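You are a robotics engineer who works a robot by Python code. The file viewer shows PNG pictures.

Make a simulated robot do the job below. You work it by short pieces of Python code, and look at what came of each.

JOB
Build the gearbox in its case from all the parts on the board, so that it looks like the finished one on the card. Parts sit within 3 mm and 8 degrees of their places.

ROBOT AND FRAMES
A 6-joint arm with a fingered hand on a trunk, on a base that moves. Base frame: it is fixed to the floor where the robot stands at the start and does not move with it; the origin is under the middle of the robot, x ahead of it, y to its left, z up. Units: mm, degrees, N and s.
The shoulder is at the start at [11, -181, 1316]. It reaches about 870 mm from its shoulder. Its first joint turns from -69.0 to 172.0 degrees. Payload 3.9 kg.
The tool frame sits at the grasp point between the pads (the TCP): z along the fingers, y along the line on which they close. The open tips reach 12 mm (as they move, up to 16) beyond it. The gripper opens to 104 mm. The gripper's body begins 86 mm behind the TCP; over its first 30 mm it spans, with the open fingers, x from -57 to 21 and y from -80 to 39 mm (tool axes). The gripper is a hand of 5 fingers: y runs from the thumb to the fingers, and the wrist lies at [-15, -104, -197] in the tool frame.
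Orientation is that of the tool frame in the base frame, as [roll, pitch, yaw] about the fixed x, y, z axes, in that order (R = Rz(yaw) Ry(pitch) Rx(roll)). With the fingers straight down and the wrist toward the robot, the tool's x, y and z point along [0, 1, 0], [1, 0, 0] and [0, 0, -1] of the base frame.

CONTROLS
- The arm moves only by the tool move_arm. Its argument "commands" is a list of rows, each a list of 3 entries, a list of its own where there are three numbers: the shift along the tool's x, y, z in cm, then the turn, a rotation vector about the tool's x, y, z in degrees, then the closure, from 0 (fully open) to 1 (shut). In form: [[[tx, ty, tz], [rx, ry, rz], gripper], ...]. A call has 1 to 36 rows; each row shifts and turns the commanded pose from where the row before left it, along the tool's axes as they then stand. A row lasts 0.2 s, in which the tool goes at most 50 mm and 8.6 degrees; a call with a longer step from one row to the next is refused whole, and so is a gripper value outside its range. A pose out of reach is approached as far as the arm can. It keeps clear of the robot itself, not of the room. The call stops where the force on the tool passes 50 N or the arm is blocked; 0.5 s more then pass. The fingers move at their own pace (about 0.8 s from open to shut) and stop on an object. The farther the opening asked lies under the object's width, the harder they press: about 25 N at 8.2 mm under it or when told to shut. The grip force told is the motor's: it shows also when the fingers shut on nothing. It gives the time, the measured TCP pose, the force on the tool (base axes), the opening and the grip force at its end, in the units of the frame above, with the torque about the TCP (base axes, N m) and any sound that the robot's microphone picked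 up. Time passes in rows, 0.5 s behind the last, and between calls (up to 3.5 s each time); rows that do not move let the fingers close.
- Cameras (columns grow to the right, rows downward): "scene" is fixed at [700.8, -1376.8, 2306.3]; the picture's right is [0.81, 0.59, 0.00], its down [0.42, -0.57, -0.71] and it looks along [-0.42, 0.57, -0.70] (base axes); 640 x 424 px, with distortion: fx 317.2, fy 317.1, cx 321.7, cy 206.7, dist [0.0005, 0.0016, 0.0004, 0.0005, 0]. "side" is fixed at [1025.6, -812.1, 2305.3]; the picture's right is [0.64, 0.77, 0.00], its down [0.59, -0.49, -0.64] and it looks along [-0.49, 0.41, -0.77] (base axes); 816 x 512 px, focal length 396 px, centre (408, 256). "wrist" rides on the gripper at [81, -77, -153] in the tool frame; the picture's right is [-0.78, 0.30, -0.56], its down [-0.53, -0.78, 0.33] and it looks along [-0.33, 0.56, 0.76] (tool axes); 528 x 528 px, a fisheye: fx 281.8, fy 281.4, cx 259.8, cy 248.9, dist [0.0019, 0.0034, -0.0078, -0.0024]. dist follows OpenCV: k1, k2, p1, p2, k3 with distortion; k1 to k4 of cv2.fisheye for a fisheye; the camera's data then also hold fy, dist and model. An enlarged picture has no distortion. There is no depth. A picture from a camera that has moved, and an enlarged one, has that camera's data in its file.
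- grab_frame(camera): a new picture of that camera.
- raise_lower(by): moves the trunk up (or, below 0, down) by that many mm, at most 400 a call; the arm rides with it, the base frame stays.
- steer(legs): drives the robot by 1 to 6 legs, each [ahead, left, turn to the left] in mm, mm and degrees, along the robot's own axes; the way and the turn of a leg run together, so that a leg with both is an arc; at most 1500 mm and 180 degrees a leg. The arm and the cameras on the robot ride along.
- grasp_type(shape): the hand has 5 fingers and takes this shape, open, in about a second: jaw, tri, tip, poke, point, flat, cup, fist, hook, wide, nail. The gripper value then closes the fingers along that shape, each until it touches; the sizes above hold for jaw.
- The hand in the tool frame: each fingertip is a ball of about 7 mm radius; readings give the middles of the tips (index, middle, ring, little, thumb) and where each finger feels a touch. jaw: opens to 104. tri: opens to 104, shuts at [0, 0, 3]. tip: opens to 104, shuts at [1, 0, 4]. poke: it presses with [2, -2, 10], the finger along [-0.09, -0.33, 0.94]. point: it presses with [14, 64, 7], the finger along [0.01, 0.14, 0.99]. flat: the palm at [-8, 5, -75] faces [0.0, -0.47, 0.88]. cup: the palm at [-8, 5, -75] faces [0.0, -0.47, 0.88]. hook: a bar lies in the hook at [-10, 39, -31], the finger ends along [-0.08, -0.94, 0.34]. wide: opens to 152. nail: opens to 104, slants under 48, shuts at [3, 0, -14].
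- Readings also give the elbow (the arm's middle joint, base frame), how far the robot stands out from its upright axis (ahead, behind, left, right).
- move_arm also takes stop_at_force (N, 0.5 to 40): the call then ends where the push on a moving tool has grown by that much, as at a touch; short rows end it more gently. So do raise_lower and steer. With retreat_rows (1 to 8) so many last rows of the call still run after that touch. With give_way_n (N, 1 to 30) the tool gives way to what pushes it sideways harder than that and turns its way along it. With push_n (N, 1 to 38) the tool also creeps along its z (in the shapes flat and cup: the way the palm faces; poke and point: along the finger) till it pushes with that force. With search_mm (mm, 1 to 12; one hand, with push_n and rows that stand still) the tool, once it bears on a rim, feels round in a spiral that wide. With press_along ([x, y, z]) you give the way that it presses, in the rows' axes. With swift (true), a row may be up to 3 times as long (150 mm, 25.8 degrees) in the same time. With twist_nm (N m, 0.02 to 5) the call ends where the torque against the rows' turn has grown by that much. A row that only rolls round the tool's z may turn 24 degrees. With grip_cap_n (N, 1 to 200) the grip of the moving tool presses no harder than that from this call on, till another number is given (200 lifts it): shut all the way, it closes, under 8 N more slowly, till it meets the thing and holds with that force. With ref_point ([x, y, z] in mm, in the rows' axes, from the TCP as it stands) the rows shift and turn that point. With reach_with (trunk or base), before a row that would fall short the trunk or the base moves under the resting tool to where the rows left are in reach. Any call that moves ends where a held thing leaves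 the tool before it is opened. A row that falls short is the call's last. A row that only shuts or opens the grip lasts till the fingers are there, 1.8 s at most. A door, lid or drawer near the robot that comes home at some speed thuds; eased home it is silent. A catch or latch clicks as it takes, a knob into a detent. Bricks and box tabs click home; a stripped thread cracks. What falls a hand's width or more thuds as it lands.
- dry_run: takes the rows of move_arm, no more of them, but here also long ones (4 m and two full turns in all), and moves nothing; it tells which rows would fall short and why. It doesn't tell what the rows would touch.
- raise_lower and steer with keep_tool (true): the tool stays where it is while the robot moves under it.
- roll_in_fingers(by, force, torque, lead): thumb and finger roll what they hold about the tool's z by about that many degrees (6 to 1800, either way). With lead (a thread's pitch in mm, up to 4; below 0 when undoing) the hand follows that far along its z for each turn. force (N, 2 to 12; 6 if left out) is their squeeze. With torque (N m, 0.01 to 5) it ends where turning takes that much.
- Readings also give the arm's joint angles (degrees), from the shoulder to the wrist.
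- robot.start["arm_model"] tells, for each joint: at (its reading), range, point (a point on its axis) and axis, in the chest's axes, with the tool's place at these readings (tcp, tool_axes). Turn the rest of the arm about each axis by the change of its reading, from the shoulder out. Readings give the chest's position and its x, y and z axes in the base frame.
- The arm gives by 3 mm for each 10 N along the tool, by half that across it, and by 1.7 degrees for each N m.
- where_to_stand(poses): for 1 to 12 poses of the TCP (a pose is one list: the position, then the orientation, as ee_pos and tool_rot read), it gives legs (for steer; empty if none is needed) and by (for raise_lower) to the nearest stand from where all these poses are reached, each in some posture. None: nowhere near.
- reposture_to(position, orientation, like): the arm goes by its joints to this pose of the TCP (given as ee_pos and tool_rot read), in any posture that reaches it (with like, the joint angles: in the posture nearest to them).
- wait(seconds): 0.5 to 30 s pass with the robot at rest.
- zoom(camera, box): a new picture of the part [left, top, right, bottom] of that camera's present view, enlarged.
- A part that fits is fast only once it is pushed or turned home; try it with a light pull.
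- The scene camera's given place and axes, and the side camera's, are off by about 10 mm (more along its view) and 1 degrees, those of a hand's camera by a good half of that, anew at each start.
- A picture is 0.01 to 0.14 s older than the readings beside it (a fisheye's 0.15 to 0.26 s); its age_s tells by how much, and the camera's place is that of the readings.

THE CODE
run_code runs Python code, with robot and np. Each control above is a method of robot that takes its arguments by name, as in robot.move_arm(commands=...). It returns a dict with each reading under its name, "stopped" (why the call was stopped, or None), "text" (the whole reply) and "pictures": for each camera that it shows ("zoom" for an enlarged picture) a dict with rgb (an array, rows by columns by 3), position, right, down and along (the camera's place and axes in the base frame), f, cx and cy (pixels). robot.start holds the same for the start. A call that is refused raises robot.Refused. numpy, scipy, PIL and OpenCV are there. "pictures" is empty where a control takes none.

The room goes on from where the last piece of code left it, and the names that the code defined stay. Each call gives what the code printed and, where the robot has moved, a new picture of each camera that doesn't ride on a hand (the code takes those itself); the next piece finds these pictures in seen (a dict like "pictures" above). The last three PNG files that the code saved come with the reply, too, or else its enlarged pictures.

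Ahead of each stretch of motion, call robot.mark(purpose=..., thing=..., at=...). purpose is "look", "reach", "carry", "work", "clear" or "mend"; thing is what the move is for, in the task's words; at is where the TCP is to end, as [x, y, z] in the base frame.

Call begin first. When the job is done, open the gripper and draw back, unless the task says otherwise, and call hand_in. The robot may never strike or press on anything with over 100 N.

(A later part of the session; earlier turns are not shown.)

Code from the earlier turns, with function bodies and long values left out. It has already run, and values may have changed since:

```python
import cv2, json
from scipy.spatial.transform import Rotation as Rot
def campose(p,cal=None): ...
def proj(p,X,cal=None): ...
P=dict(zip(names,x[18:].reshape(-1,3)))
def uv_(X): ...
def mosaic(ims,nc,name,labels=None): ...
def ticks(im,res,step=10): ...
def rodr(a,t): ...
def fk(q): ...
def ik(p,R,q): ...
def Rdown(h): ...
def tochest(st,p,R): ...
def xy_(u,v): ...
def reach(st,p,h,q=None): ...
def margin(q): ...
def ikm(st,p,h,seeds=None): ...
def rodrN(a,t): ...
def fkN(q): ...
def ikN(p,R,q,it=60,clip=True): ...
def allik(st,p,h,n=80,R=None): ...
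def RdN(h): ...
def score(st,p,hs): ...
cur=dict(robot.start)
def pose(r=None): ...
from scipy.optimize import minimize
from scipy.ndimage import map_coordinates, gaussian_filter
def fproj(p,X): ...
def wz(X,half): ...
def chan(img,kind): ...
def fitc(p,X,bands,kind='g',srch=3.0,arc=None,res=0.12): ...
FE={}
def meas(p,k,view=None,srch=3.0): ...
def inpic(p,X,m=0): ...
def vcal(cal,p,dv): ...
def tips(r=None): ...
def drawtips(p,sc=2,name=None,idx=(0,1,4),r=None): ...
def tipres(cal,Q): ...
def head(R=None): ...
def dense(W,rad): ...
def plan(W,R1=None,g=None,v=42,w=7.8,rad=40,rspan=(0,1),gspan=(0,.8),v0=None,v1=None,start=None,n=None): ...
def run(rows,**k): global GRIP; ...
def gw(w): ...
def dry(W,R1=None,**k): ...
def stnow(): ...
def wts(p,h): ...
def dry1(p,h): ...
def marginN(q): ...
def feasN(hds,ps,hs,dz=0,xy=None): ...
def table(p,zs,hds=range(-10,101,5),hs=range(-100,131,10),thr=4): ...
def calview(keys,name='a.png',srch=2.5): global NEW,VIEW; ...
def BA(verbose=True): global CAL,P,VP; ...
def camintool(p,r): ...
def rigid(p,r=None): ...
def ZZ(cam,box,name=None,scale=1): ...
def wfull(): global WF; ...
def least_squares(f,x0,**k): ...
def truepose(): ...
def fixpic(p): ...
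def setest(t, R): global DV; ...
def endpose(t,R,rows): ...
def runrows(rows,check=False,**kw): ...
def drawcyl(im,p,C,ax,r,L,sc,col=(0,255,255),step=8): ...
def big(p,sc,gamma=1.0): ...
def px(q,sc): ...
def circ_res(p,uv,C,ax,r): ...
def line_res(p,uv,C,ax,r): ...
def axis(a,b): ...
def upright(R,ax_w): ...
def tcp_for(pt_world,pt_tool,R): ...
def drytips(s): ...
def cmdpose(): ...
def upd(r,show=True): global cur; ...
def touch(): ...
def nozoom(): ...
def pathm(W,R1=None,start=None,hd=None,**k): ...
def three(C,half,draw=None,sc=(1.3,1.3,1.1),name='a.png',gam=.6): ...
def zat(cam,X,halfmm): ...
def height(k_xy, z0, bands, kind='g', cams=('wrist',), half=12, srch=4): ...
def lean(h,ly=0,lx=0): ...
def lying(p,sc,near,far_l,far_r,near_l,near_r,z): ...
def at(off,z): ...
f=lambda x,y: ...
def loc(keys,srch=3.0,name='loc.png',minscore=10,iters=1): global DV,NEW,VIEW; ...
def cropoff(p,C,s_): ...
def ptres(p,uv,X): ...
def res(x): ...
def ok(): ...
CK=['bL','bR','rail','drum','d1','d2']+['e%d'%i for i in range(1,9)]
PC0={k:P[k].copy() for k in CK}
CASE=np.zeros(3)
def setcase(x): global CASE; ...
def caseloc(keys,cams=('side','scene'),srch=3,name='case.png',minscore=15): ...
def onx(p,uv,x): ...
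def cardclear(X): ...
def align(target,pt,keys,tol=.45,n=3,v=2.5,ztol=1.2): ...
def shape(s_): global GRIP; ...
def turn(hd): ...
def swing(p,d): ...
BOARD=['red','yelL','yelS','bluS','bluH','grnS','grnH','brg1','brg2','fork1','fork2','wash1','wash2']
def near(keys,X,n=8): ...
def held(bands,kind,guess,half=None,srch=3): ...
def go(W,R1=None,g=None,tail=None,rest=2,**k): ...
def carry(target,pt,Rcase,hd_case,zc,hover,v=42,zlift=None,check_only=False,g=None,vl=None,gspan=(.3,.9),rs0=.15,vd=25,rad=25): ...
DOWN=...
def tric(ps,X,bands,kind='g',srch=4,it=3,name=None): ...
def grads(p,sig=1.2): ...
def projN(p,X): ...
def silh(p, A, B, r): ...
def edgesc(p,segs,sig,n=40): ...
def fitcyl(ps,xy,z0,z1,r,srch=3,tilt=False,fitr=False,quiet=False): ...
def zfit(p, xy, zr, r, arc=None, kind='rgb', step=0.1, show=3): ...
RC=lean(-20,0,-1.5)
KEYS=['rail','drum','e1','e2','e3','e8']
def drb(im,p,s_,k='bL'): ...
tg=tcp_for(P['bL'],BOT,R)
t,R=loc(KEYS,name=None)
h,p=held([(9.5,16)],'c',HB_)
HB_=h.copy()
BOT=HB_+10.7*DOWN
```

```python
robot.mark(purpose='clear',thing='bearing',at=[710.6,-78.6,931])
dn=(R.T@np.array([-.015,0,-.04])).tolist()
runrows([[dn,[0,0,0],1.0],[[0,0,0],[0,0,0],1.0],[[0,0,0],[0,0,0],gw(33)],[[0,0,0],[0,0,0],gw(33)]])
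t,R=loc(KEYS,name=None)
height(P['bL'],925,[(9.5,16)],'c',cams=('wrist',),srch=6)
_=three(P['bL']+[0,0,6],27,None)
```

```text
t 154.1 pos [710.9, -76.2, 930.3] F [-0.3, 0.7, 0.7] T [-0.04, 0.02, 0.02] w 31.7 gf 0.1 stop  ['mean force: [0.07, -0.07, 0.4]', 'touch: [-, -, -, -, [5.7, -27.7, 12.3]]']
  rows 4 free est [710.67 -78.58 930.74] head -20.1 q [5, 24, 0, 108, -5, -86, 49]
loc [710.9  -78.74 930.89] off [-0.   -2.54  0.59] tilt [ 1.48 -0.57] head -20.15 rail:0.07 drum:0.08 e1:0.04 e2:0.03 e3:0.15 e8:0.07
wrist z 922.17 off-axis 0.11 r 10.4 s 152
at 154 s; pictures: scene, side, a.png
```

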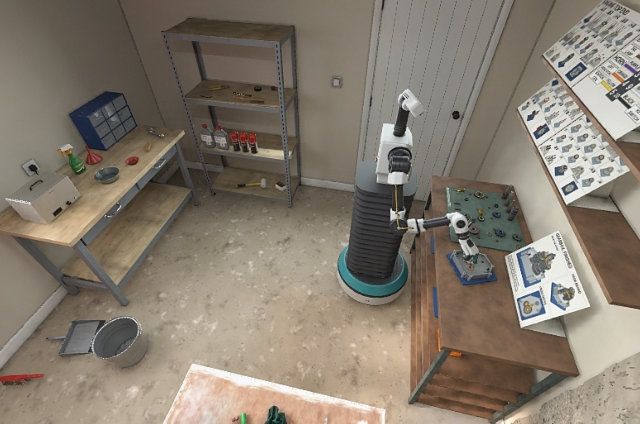

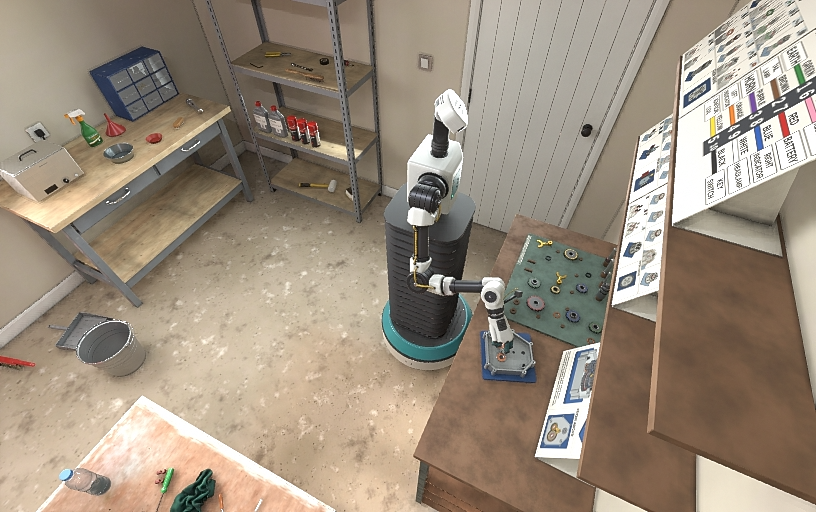

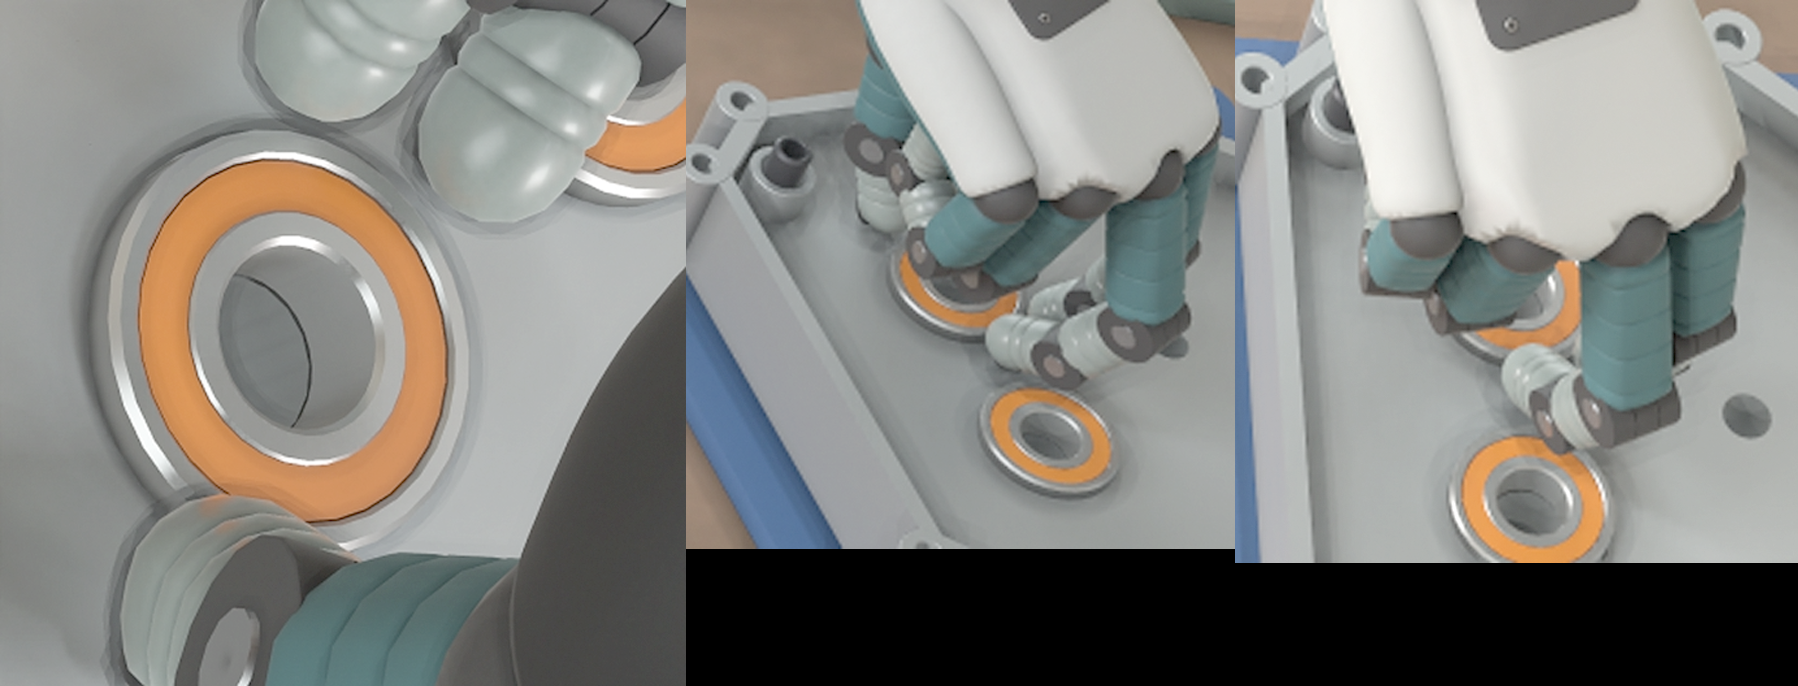

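```python
def radial(p,rmax):
    c=np.array([*cur['robot x, y, heading'][:2]]); p=np.array(p,float); d=p[:2]-c; L=np.linalg.norm(d)
    if rmax and L>rmax: p[:2]=c+d*rmax/L
    return p
def carry(target,pt,Rcase,hd_case,zc,hover,v=42,zlift=None,check_only=False,g=None,vl=None,gspan=(.3,.9),rs0=.15,vd=25,rad=25,rmax=None,via=(),rad2=20):
    t,R=truepose(); d=cur['robot x, y, heading'][2]-hd_case; Rz=Rot.from_euler('z',d,degrees=True).as_matrix()
    th=tcp_for(np.array(target)+[0,0,hover],pt,Rcase); mid=radial([th[0],th[1],zc],rmax); up=swing(mid,d); tc=cmdpose()[0]; W=[[tc[0],tc[1],zlift or min(zc,t[2]+45)]]+list(via)+[up]
    W2=[th] if np.linalg.norm(mid[:2]-th[:2])<1 or zc-th[2]<2 else [[th[0],th[1],zc],th]
    print('  up',up,'head %.0f'%head(Rz@Rcase),'margins',pathm(W,Rz@Rcase,rspan=(rs0,1)),pathm(W2,Rcase,start=(mid,Rcase),hd=hd_case))
    if check_only: return
    go(W,Rz@Rcase,g,rspan=(rs0,1),gspan=gspan,v=v,v0=vl or 6,rad=rad,far=True,rest=0); ok()
    if abs(d)>1: turn(hd_case)
    go(W2,Rcase,v=min(v,vd),rad=rad2,far=True); ok()
print(table(P['shI'],[985,1040],hds=range(60,95,5)))
RG=lean(22,0,-2.5)
for hd in(72,76,80): carry(P['shI'],[1,-.3,0],RG,hd,1030,20,check_only=True,rmax=680)
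```

```text
65:[30,70] 70:[20,80] 75:[0,90] 80:[-10,100] 85:[-10,110] 90:[-20,110]
  up [ 809.36   30.2  1030.  ] head -24 margins [26, 22, 20, 14, 14, 15, 16] [21, 30, 34, 34, 31]
  up [ 802.49  -16.76 1030.  ] head -28 margins [26, 21, 19, 19, 20, 20] [22, 27, 32, 37, 37]
  up [ 792.36  -63.13 1030.  ] head -32 margins [27, 22, 18, 18, 17, 17] [20, 24, 29, 34, 36]
at 154 s; pictures: scene, side
```

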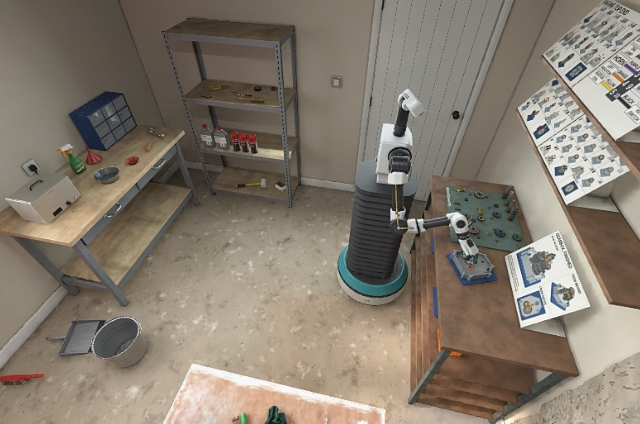

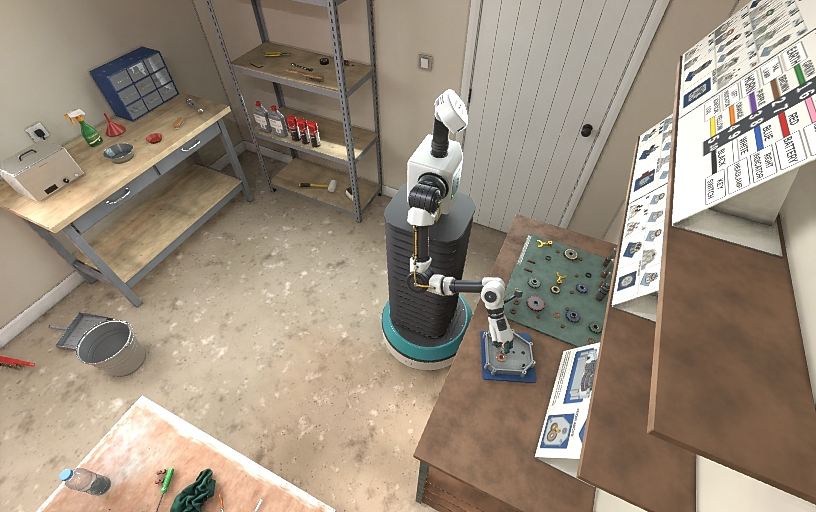

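```python
robot.mark(purpose='reach',thing='input shaft',at=[741.5,611.6,985])
carry(P['shI'],[1,-.3,0],RG,74,1032,18,rmax=640,g=gw(34),vd=40)
t,R=loc(near(BOARD,P['shI'],7),srch=4,iters=2)
pw=fixpic(wz(P['shI']-[0,0,35],45))
(A,B),r=fitcyl([pw],P['shI'][:2],940,995,8.5,srch=2)
def drs(im,p,s_): drawcyl(im,p,P['shI'],[0,0,-1],8.5,70,s_)
_=three(P['shI']-[0,0,10],55,drs)
```

```text
up [ 766.76   12.45 1032.  ] head -26 margins [26, 21, 18, 11, 9, 9] [13, 22, 28, 34, 37, 34]
t 156.7 pos [767.7, 11.2, 1032.4] F [0.7, 0.1, 0.3] T [-0.02, 0.02, -0.04] w 33.2 gf 0.1 stop  []
  rows 7 free est [ 766.76   12.45 1032.  ] q [30, 7, 0, 96, -24, -98, 40]
t 159.1 pos [622.7, 517.1, 1032.2] F [0.2, 0.0, -0.5] T [0.0, 0.01, 0.01] w 33.2 gf 0.0 stop  []
  base [138.0, 105.8, 74.3]
t 161.6 pos [742.8, 611.7, 1019.2] F [1.0, 0.4, -0.2] T [0.03, -0.01, -0.03] w 33.2 gf 0.0 stop  ['mean force: [0.29, -0.05, 0.22]']
  rows 8 free est [ 742.15  611.79 1020.41] q [54, 13, 0, 49, -19, -74, 44]
loc [ 743.88  611.11 1019.62] off [ 1.08 -0.59  0.42] tilt [2.55 0.83] head 21.83 yelL:0.07 bluS:0.03 fork2:0.43 yelS:0.17 bluH:0.06 grnS:0.15
cyl [741.08 612.76   0.     0.     8.5 ] score 4.89
at 162 s; pictures: scene, side, loc.png, a.png
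```

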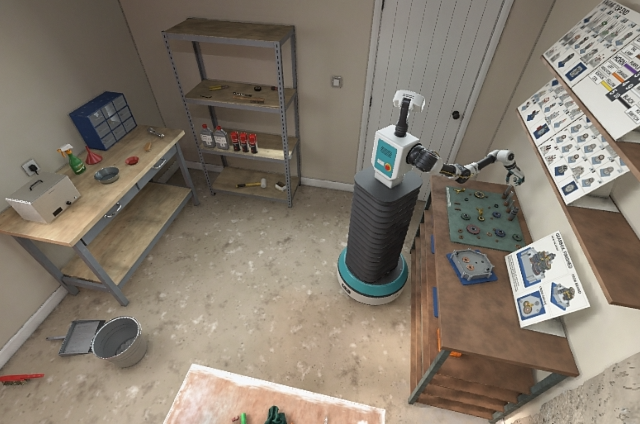

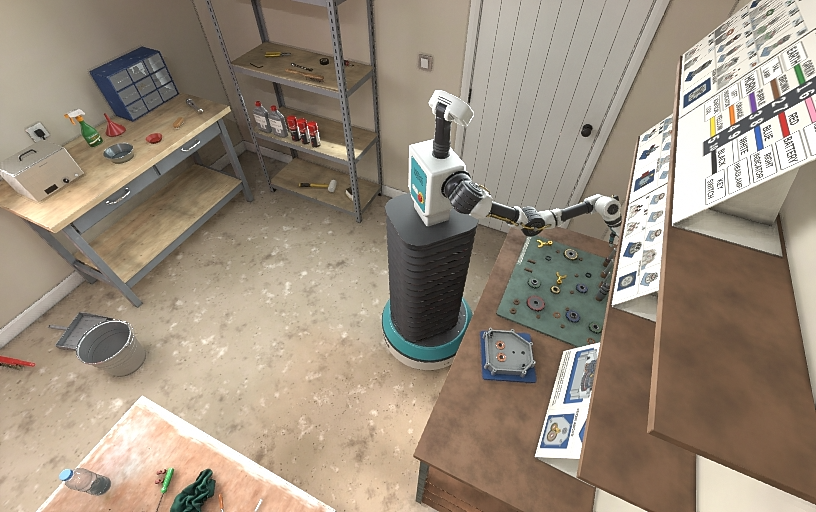

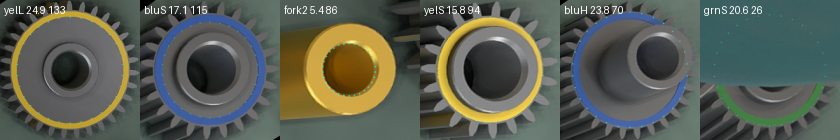

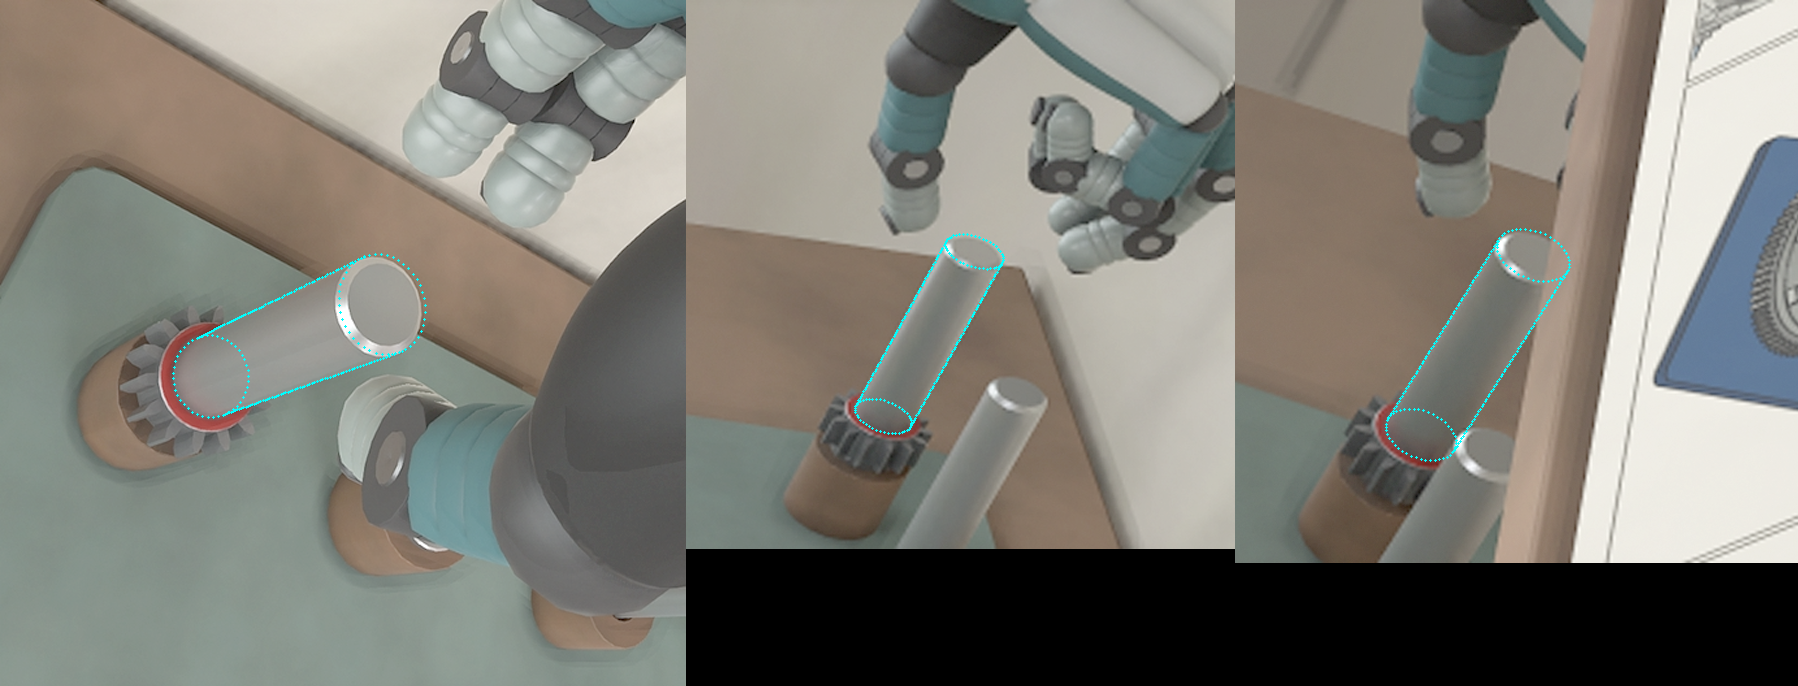

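```python
tg=tcp_for([*P['shI'][:2],982.5],[.6,0,3.5],RG)
t,R=truepose()
go([[tg[0],tg[1],t[2]-8],tg],RG,v=14,v1=5,rad=4); ok()
ks=['yelL','bluS','yelS','fork2','bluH']
t,R=loc(ks,name=None); e=(np.array([*P['shI'][:2],t[2]-3.5])-t)@R; print(e)
if np.linalg.norm(e[:2]-[.6,0])<1.5:
    runrows([[[0,0,0],[0,0,0],1.0]],grip_cap_n=9); ok(); print(cur['fingertips'])
    t,R=loc(ks,name=None)
ps=_=three(P['shI']-[0,0,35],55,drs)
(A,B),r=fitcyl(ps[:2],P['shI'][:2],938,968,8.5,srch=2,tilt=True)
```

```text
t 162.7 pos [739.1, 613.4, 987.2] F [0.5, 0.4, 1.2] T [0.01, 0.02, 0.0] w 33.2 gf 0.0 stop  ['mean force: [-0.01, 0.09, -0.21]']
  rows 5 free est [741.58 611.99 986.  ] q [52, 13, 0, 46, -19, -70, 46]
loc [741.03 612.27 986.78] off [ 1.93 -1.13 -0.42] tilt [2.18 1.18] head 22.32 yelL:0.04 bluS:0.02 yelS:0.20 fork2:0.49 bluH:0.03
[0.11 0.41 3.52]
t 164.4 pos [739.3, 613.3, 987.2] F [0.3, 0.1, 0.1] T [0.01, 0.0, 0.0] w 10.0 gf 6.8 stop  ['mean force: [0.18, -0.07, 0.24]', 'touch: [[4.7, 5.9, 3.9], [-6.2, 5.6, 4.8], -, -, [-0.8, -8.0, 3.5]]']
  rows 1 free est [741.03 612.27 986.78] head 22.3 q [52, 13, 0, 46, -19, -70, 46]
[[9.1, 8.8, 3.9], [-9.7, 11.0, 4.8], [-24.9, -7.2, -59.6], [-36.4, -8.8, -66.4], [-0.5, -14.1, 3.0]]
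loc [741.26 612.36 986.55] off [ 1.96 -0.94 -0.65] tilt [2.19 1.18] head 22.29 yelL:0.04 bluS:0.01 yelS:0.23 fork2:0.52 bluH:0.04
cyl [741.35 612.54  -0.32  -0.07   8.5 ] score 10.51
at 164 s; pictures: scene, side, a.png
```

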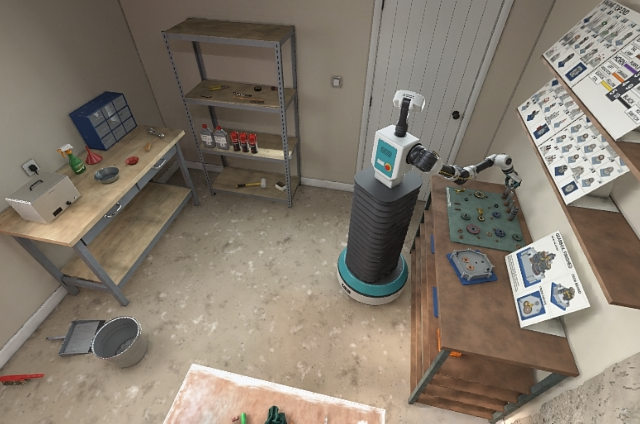

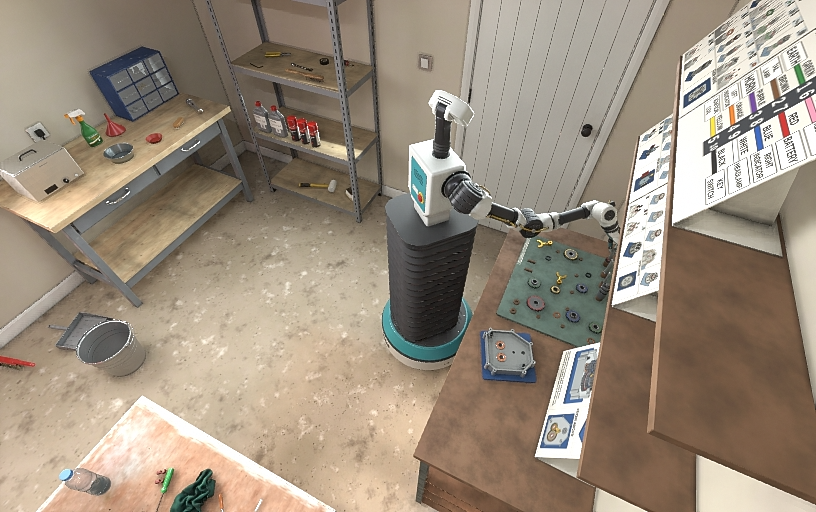

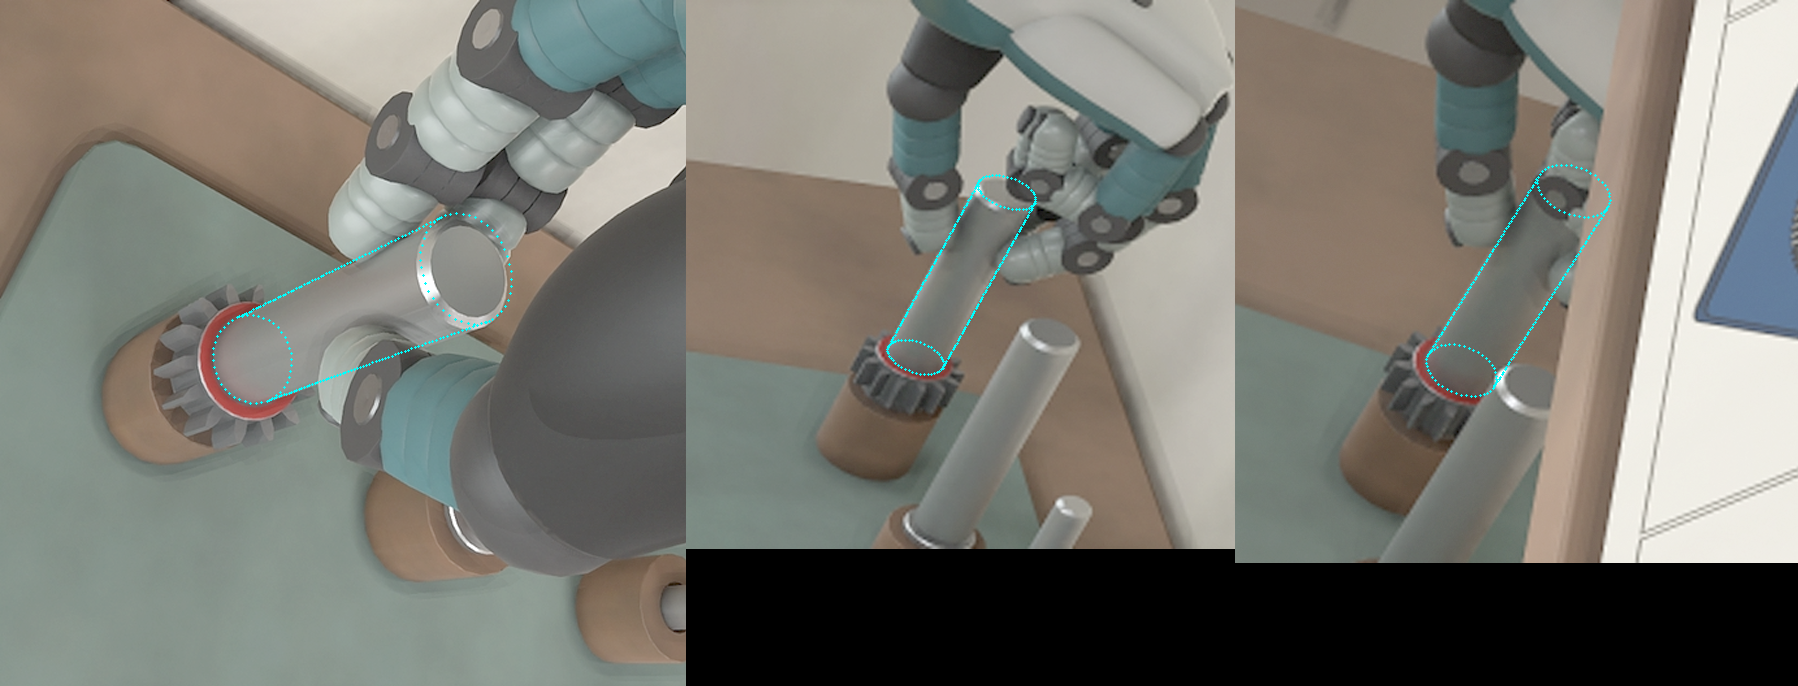

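```python
t,R=truepose()
TOP=(np.array([741.1,612.5,1002.4])-t)@R; AX=R.T@np.array([0,0,-1.]); print(TOP,AX)
RC=lean(-25,0,-2.5)
robot.mark(purpose='carry',thing='input shaft',at=[711,-79,993.5])
d=cur['robot x, y, heading'][2]-26; Rz=Rot.from_euler('z',d,degrees=True).as_matrix()
th=tcp_for(P['bL']+[0,0,150],TOP,RC); up=swing([th[0],th[1],1048],d); tc=cmdpose()[0]
W=[[tc[0],tc[1],1040],up]
print(pathm(W,Rz@RC))
go(W,Rz@RC,rspan=(.3,1),v=35,v0=3,rad=20,far=True); ok()
t,R=truepose(); wfull()
C=t+R@(TOP+60*AX)
def drh(im,p,s_): drawcyl(im,p,t+R@TOP,R@AX,8.5,70,s_)
ps=three(C,62,drh)
```

```text
[  0.27   0.59 -15.83] [-0.   -0.04  1.  ]
[35, 37, 29, 23, 18, 14, 11, 9, 8]
t 167.2 pos [656.6, 409.0, 1047.9] F [-0.8, -0.3, -3.3] T [-0.01, 0.02, 0.0] w 10.1 gf 9.6 stop  ['mean force: [-0.32, -0.35, -3.09]', 'touch: [[5.1, 5.8, 3.5], [-7.8, 6.8, 3.0], -, -, [-0.8, -8.0, 3.6]]']
  rows 12 free est [ 656.79  410.86 1048.  ] q [15, 28, 0, 118, -2, -107, 49]
at 167 s; pictures: scene, side, a.png
```

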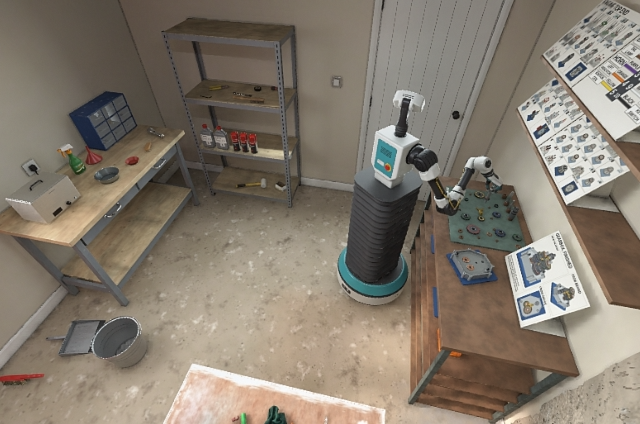

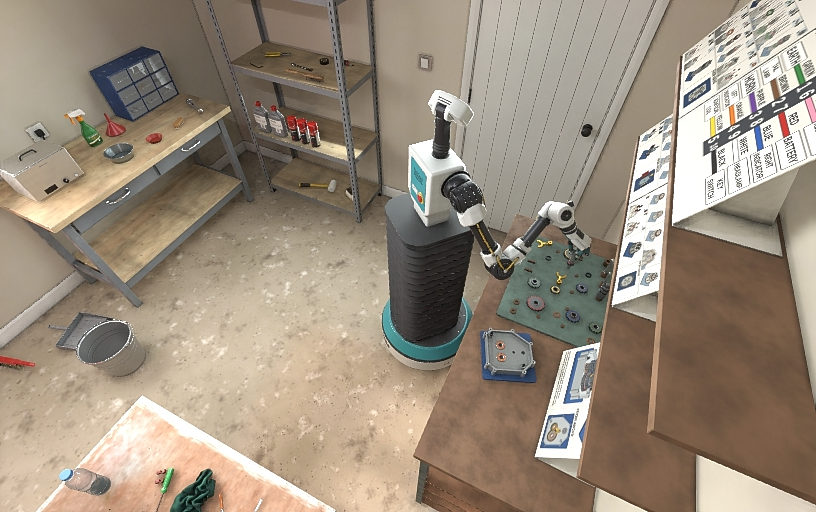

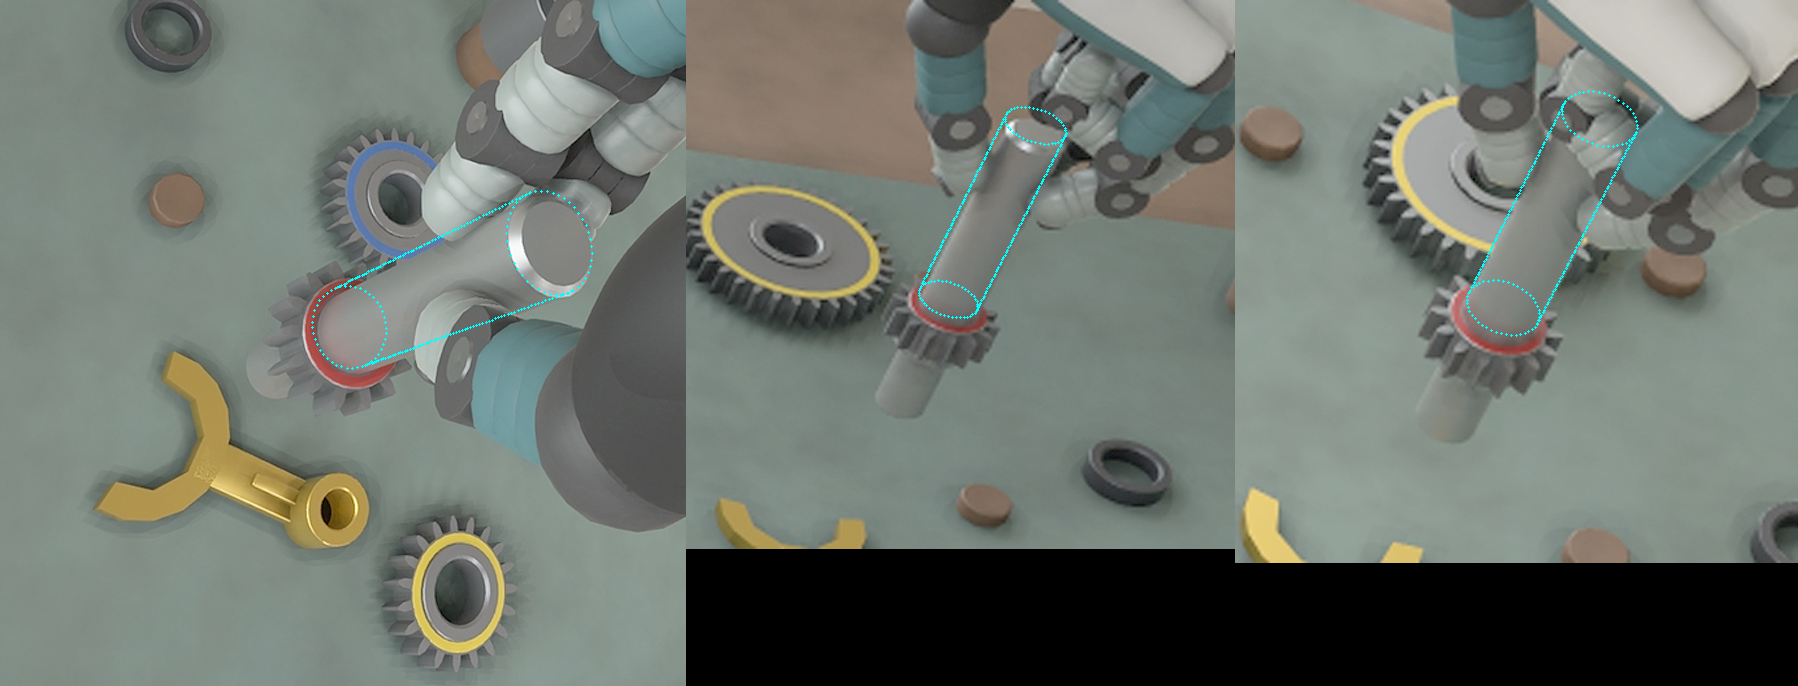

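```python
turn(26)
KEYS=['sL','sR','rail','drum','e1','e2','e3','e8']
t,R=loc(KEYS,srch=6,iters=2)
C=t+R@(TOP+65*AX)
ps=three(C,62,drh)
T=t+R@TOP
(A,B),r=fitcyl(ps,(T+R@AX*60)[:2],T[2]-66,T[2]-32,8.5,srch=2,tilt=True)
(A2,B2),r=fitcyl(ps[1:],(T+R@AX*100)[:2],T[2]-109,T[2]-97,7.5,srch=3)
print(T,A,B,A2)
```

```text
t 169.7 pos [708.7, -82.5, 1046.7] F [-0.3, -0.2, -2.4] T [-0.02, -0.05, 0.01] w 9.4 gf 9.3 stop  ['touch: [[5.5, 6.2, 3.8], [-6.7, 7.2, 3.2], -, -, [-1.3, -7.6, 2.6]]']
  base [136.9, 103.7, 25.8]
loc [ 711.49  -78.24 1048.03] off [2.79 4.26 1.33] tilt [ 2.49 -1.13] head -24.49 sL:0.48 sR:0.46 rail:0.13 drum:0.15 e1:0.10 e2:0.06 e3:0.12 e8:0.06
cyl [709.34 -76.9    0.32  -1.09   8.5 ] score 12.39
cyl [709.55 -78.18   0.     0.     7.5 ] score 8.29
[ 711.45  -77.93 1063.87] [709.34 -76.9  997.87] [ 709.67  -77.99 1031.87] [709.55 -78.18 954.87]
at 170 s; pictures: scene, side, loc.png, a.png
```

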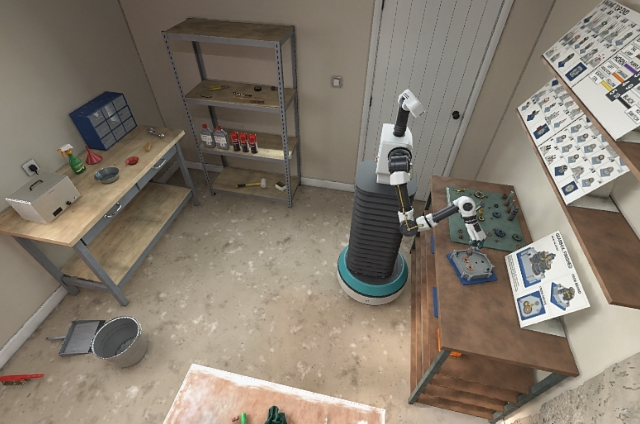

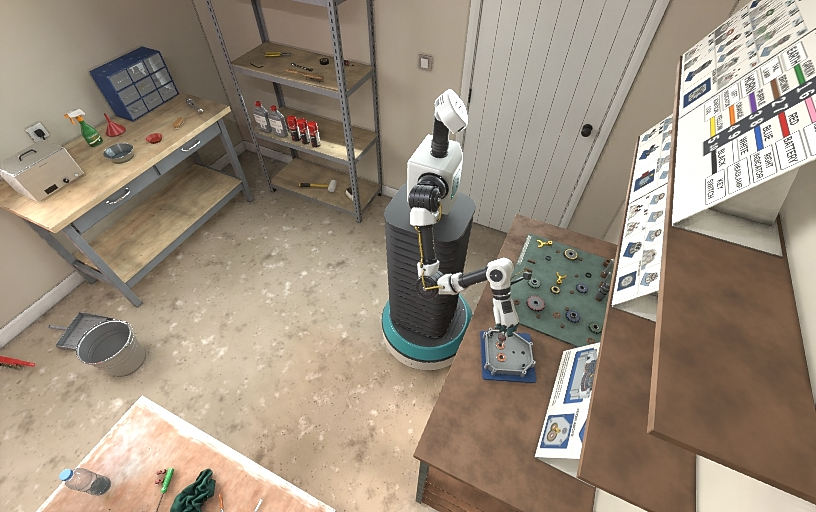

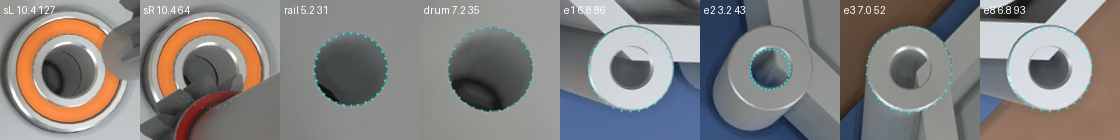

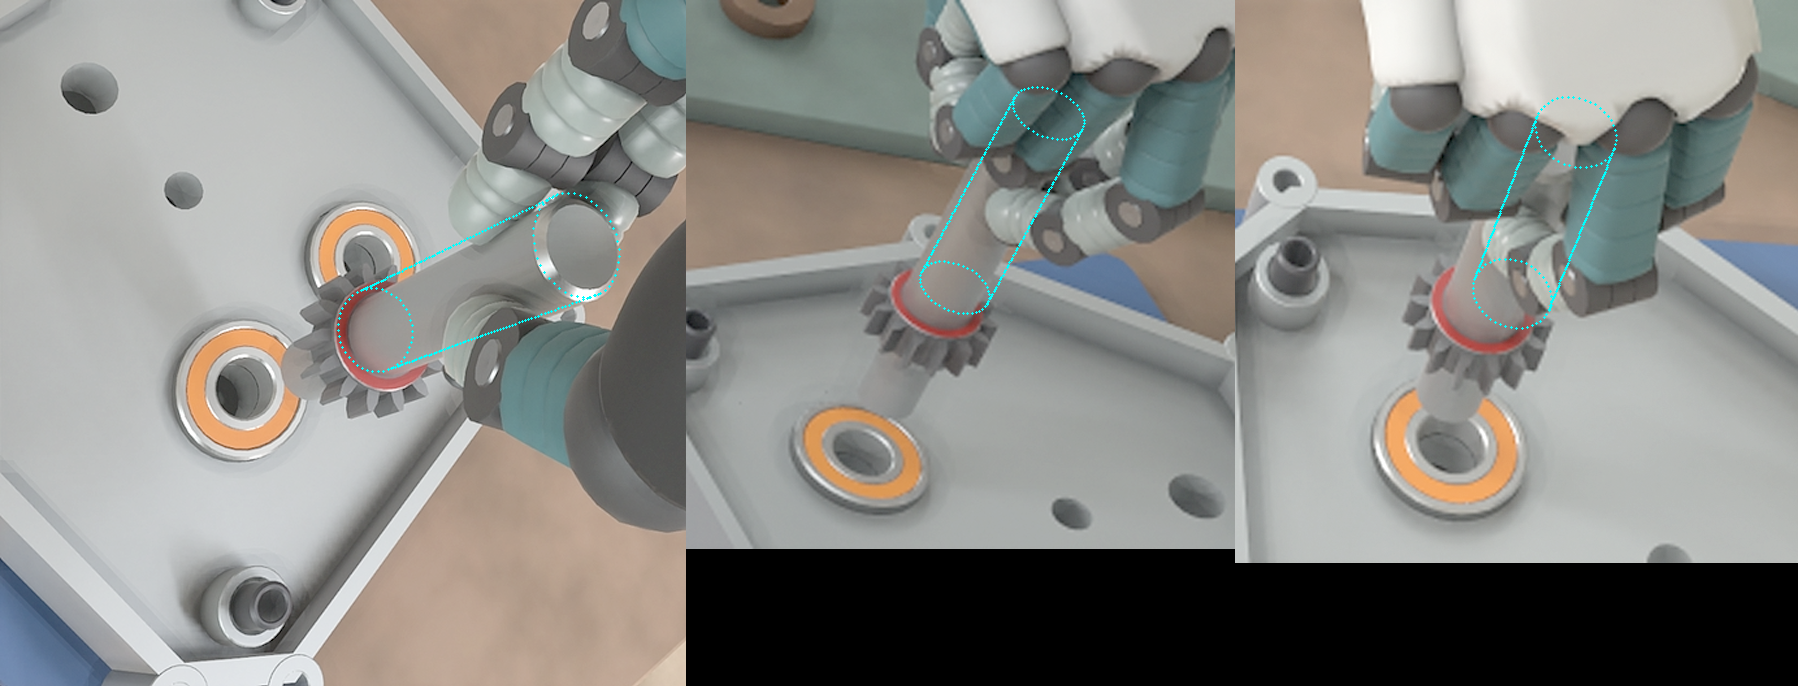

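```python
for k,s_ in(('sR','bR'),('sL','bL')): PC0[k]=PC0[s_]+[0,0,3.7]
setcase(CASE)
t,R=loc(KEYS,name=None)
def projV(p,X):
    o,Rc=campose(p); Y=(np.atleast_2d(X)-o)@Rc
    return np.c_[p['cx']+p['f']*Y[:,0]/Y[:,2],p['cy']+p['f']*Y[:,1]/Y[:,2]]
print(projV(ps[0],T),proj(ps[0],T),projV(ps[1],T),proj(ps[1],T))
def curves(p,T,ax,model):
    o=campose(p)[0]; out=[]
    for m in model:
        if len(m)>4 and p['cam'] not in m[4]: continue
        d=o-T; e=d-ax*(d@ax); L=np.linalg.norm(e); e/=L; n=np.cross(ax,e)
        if m[0]=='s':
            r=m[1]; c=np.sqrt(1-(r/L)**2); l=np.linspace(m[2],m[3],24)[:,None]
            for s_ in(1,-1): out.append(T+ax*l+r*(s_*c*n+(r/L)*e))
        else:
            a=np.radians(np.linspace(*m[3],30))[:,None]; out.append(T+ax*m[2]+m[1]*(np.cos(a)*e+np.sin(a)*n))
    return [projV(p,c) for c in out]
def curvesc(p,cs,sig):
    G=grads(p,sig); U=np.concatenate(cs); Tn=np.concatenate([np.gradient(c,axis=0) for c in cs]); Tn/=np.linalg.norm(Tn,axis=1)[:,None]
    m=sum((map_coordinates(gx,[U[:,1],U[:,0]],order=1)*-Tn[:,1]+map_coordinates(gy,[U[:,1],U[:,0]],order=1)*Tn[:,0])**2 for gx,gy in G)
    return np.sum(np.minimum(np.sqrt(m)*sig,8)**.7)/30
def fitax(ps,T,ax,model,piv=50,scales=(1.,.5,.25),free=(0,1,2,3,4),wt=None,quiet=False):
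    # pose of a round part from its edges; x = shift of the point piv along the axis, and tilt in degrees
    C0=T+ax*piv; x=np.zeros(5); free=list(free)
    def po(x):
        a=ax+np.radians([x[3],x[4],0]); a/=np.linalg.norm(a); return C0+x[:3]-a*piv,a
    def f(y,k):
        z=x.copy(); z[free]=y; T_,a=po(z)
        return -sum((wt or {}).get(p['cam'],1)*curvesc(p,curves(p,T_,a,model),max(1.,round(k*p['f']/np.linalg.norm(C0-p['position']),1))) for p in ps)
    for k in scales:
        for rep in range(2):
            s=minimize(f,x[free],args=(k,),method='Nelder-Mead',options=dict(xatol=.02,fatol=1e-3,initial_simplex=x[free]+np.vstack([np.zeros(len(free)),np.eye(len(free))*k]))); x[free]=s.x
    T_,a=po(x)
    if not quiet: print('fit top',T_,'tilt',np.degrees(a[:2]),'score %.1f'%-s.fun)
    return T_,a
def drm(T_,a,model):
    def d(im,p,s_):
        for c in curves(p,T_,a,model):
            for u,v in (c+.5)*s_-.5: cv2.circle(im,(int(round(u)),int(round(v))),1,(0,255,255),-1)
    return d
MI=[('c',7,0,(-170,170),('wrist',)),('c',8.5,1.5,(-80,80),('wrist',)),('s',8.5,4,12,('wrist',)),('s',8.5,45,68),('c',8.5,73,(-70,70)),('c',11,73,(-100,100)),('s',7.5,100,110),('c',7.5,110.7,(-70,70))]
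T=t+R@TOP; ps=three(C,62,None)
T1,a1=fitax(ps,T+[-1.5,0,-1],R@AX,MI)
print(T1+a1*112-P['sL'])
_=three(C,62,drm(T1,a1,MI))
```

```text
loc [ 711.54  -78.59 1047.84] off [2.84 3.91 1.14] tilt [ 2.47 -0.96] head -24.48 sL:0.22 sR:0.36 rail:0.06 drum:0.08 e1:0.08 e2:0.06 e3:0.13 e8:0.12
[[443.76 187.57]] [443.76 187.57] [[389.22  86.63]] [389.22  86.63]
fit top [ 711.95  -81.06 1061.38] tilt [-0.51 -1.28] score 52.2
[ 0.05 -5.23 27.  ]
at 170 s; pictures: a.png
```

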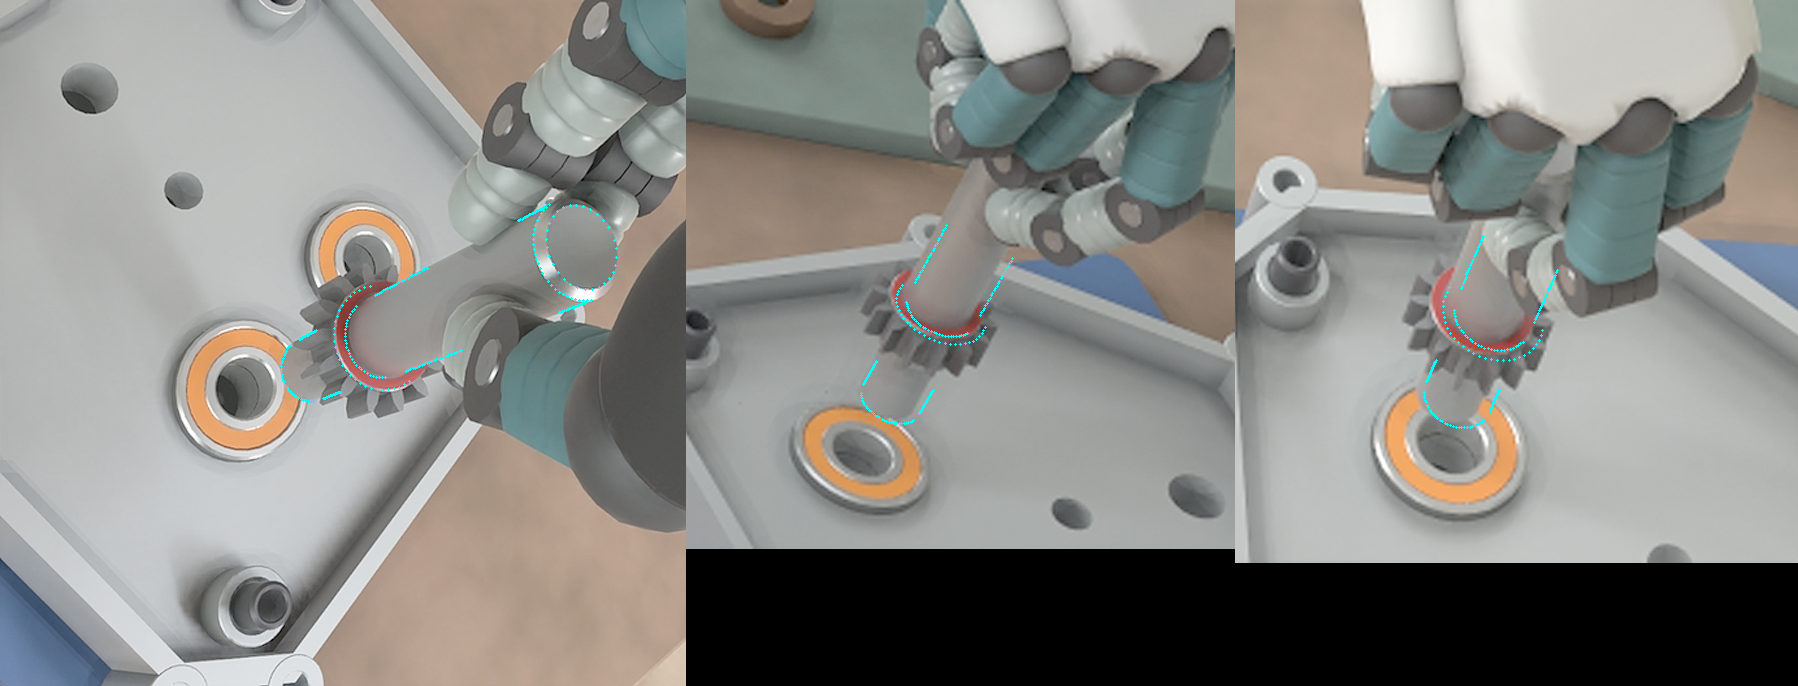

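```python
def scoreax(ps,T_,a,model,k=.3,wt=None):
    return [round(curvesc(p,curves(p,T_,a,model),max(1.,round(k*p['f']/np.linalg.norm(T_-p['position']),1))),1) for p in ps]
def fitms(ps,T,ax,model,ds=(-4,-2,0,2,4),tl=(0,),wt=None,piv=50,**k):
    o=campose(ps[0])[0]; d=T+ax*piv-o; d/=np.linalg.norm(d); e=d*[1,1,0]; e/=np.linalg.norm(e); best=[]
    for s_ in ds:
        for q in tl:
            a=ax+e*np.radians(q); T_,a=fitax(ps,T+d*s_,a,model,quiet=True,wt=wt,piv=piv,**k); sc=scoreax(ps,T_,a,model); best.append((sum(x*(wt or {}).get(p['cam'],1) for x,p in zip(sc,ps)),T_,a,sc))
    best.sort(key=lambda b:-b[0])
    for b in best[:3]: print('  top',b[1],'tilt',np.degrees(b[2][:2]),b[3])
    return best[0][1],best[0][2]
T1,a1=fitms(ps,T1,a1,MI,ds=(-6,-4,-2),tl=(-2,0),scales=(.6,.3))
print(T1+a1*112-P['sL'],(T1-t)@R,TOP)
_=three(C,62,drm(T1,a1,MI))
```

```text
top [ 711.25  -79.25 1063.96] tilt [-0.47 -1.75] [np.float64(34.2), np.float64(7.5), np.float64(10.2)]
  top [ 711.21  -79.13 1064.12] tilt [-0.43 -1.79] [np.float64(34.2), np.float64(7.4), np.float64(10.1)]
  top [ 710.34  -77.14 1066.97] tilt [-0.21 -2.22] [np.float64(33.8), np.float64(8.7), np.float64(9.0)]
[-0.58 -4.34 29.61] [ -0.68   0.75 -16.1 ] [  0.27   0.59 -15.83]
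at 170 s; pictures: a.png
```

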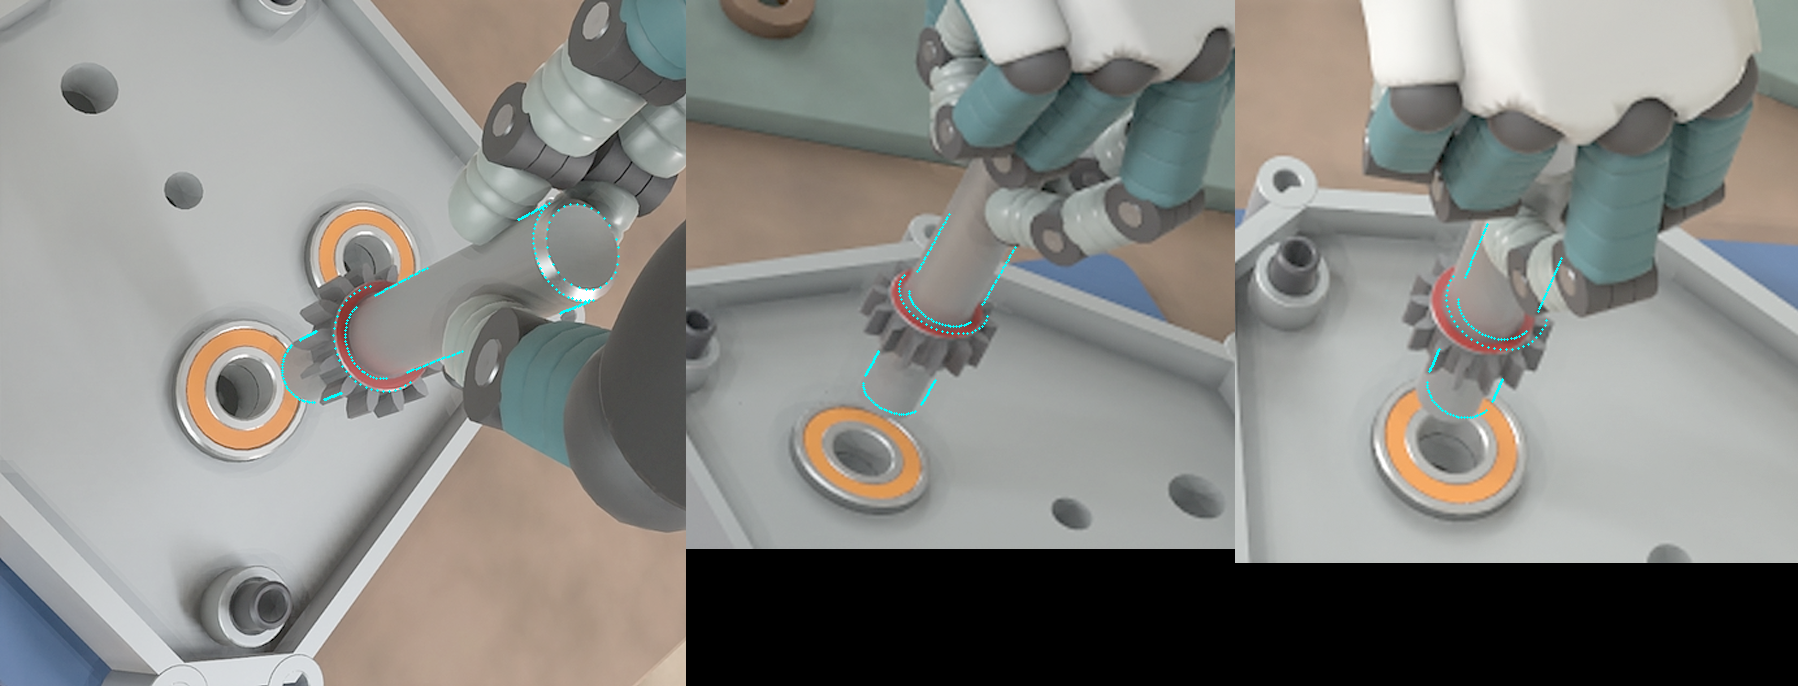

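```python
old=CASE.copy(); oP=P['bL'].copy()
caseloc(['sR','rail','drum','e1','e3','e4','e5','e6','e7','e8'],srch=4,name=None)
print(old,CASE,P['bL']-oP)
t,R=loc(KEYS,name=None)
ps=three(C,62,None)
T1,a1=fitms(ps,t+R@TOP,a1,MI,ds=(-2,0,2),tl=(-1,1),scales=(.6,.3))
print(T1+a1*112-P['sL'],(T1-t)@R,TOP)
_=three(C,62,drm(T1,a1,MI))
```

```text
case [-9.3  -6.53  0.65] sR:3.1 rail:1.0 drum:1.5 e1:0.4 e3:0.8 e4:1.0 e5:1.3 e6:1.8 e7:1.1 e8:0.5 sR:3.1 rail:2.4 drum:2.0 e1:0.1 e3:0.3 e4:0.9 e5:1.0 e6:1.5 e7:1.6 e8:0.6
[-9.27 -6.51  0.66] [-9.3  -6.53  0.65] [-0.03 -0.01  0.  ]
loc [ 711.48  -78.6  1047.85] off [2.78 3.9  1.15] tilt [ 2.49 -0.96] head -24.49 sL:0.22 sR:0.34 rail:0.06 drum:0.07 e1:0.09 e2:0.06 e3:0.14 e8:0.11
  top [ 711.49  -80.17 1062.59] tilt [-1.17 -2.09] [np.float64(26.4), np.float64(13.7), np.float64(13.8)]
  top [ 711.14  -79.17 1064.06] tilt [-0.4  -1.75] [np.float64(34.3), np.float64(7.5), np.float64(10.3)]
  top [ 711.14  -79.15 1064.12] tilt [-0.4  -1.79] [np.float64(34.3), np.float64(7.5), np.float64(10.3)]
[-1.67 -5.91 28.28] [ -1.38   1.35 -14.7 ] [  0.27   0.59 -15.83]
at 170 s; pictures: a.png
```

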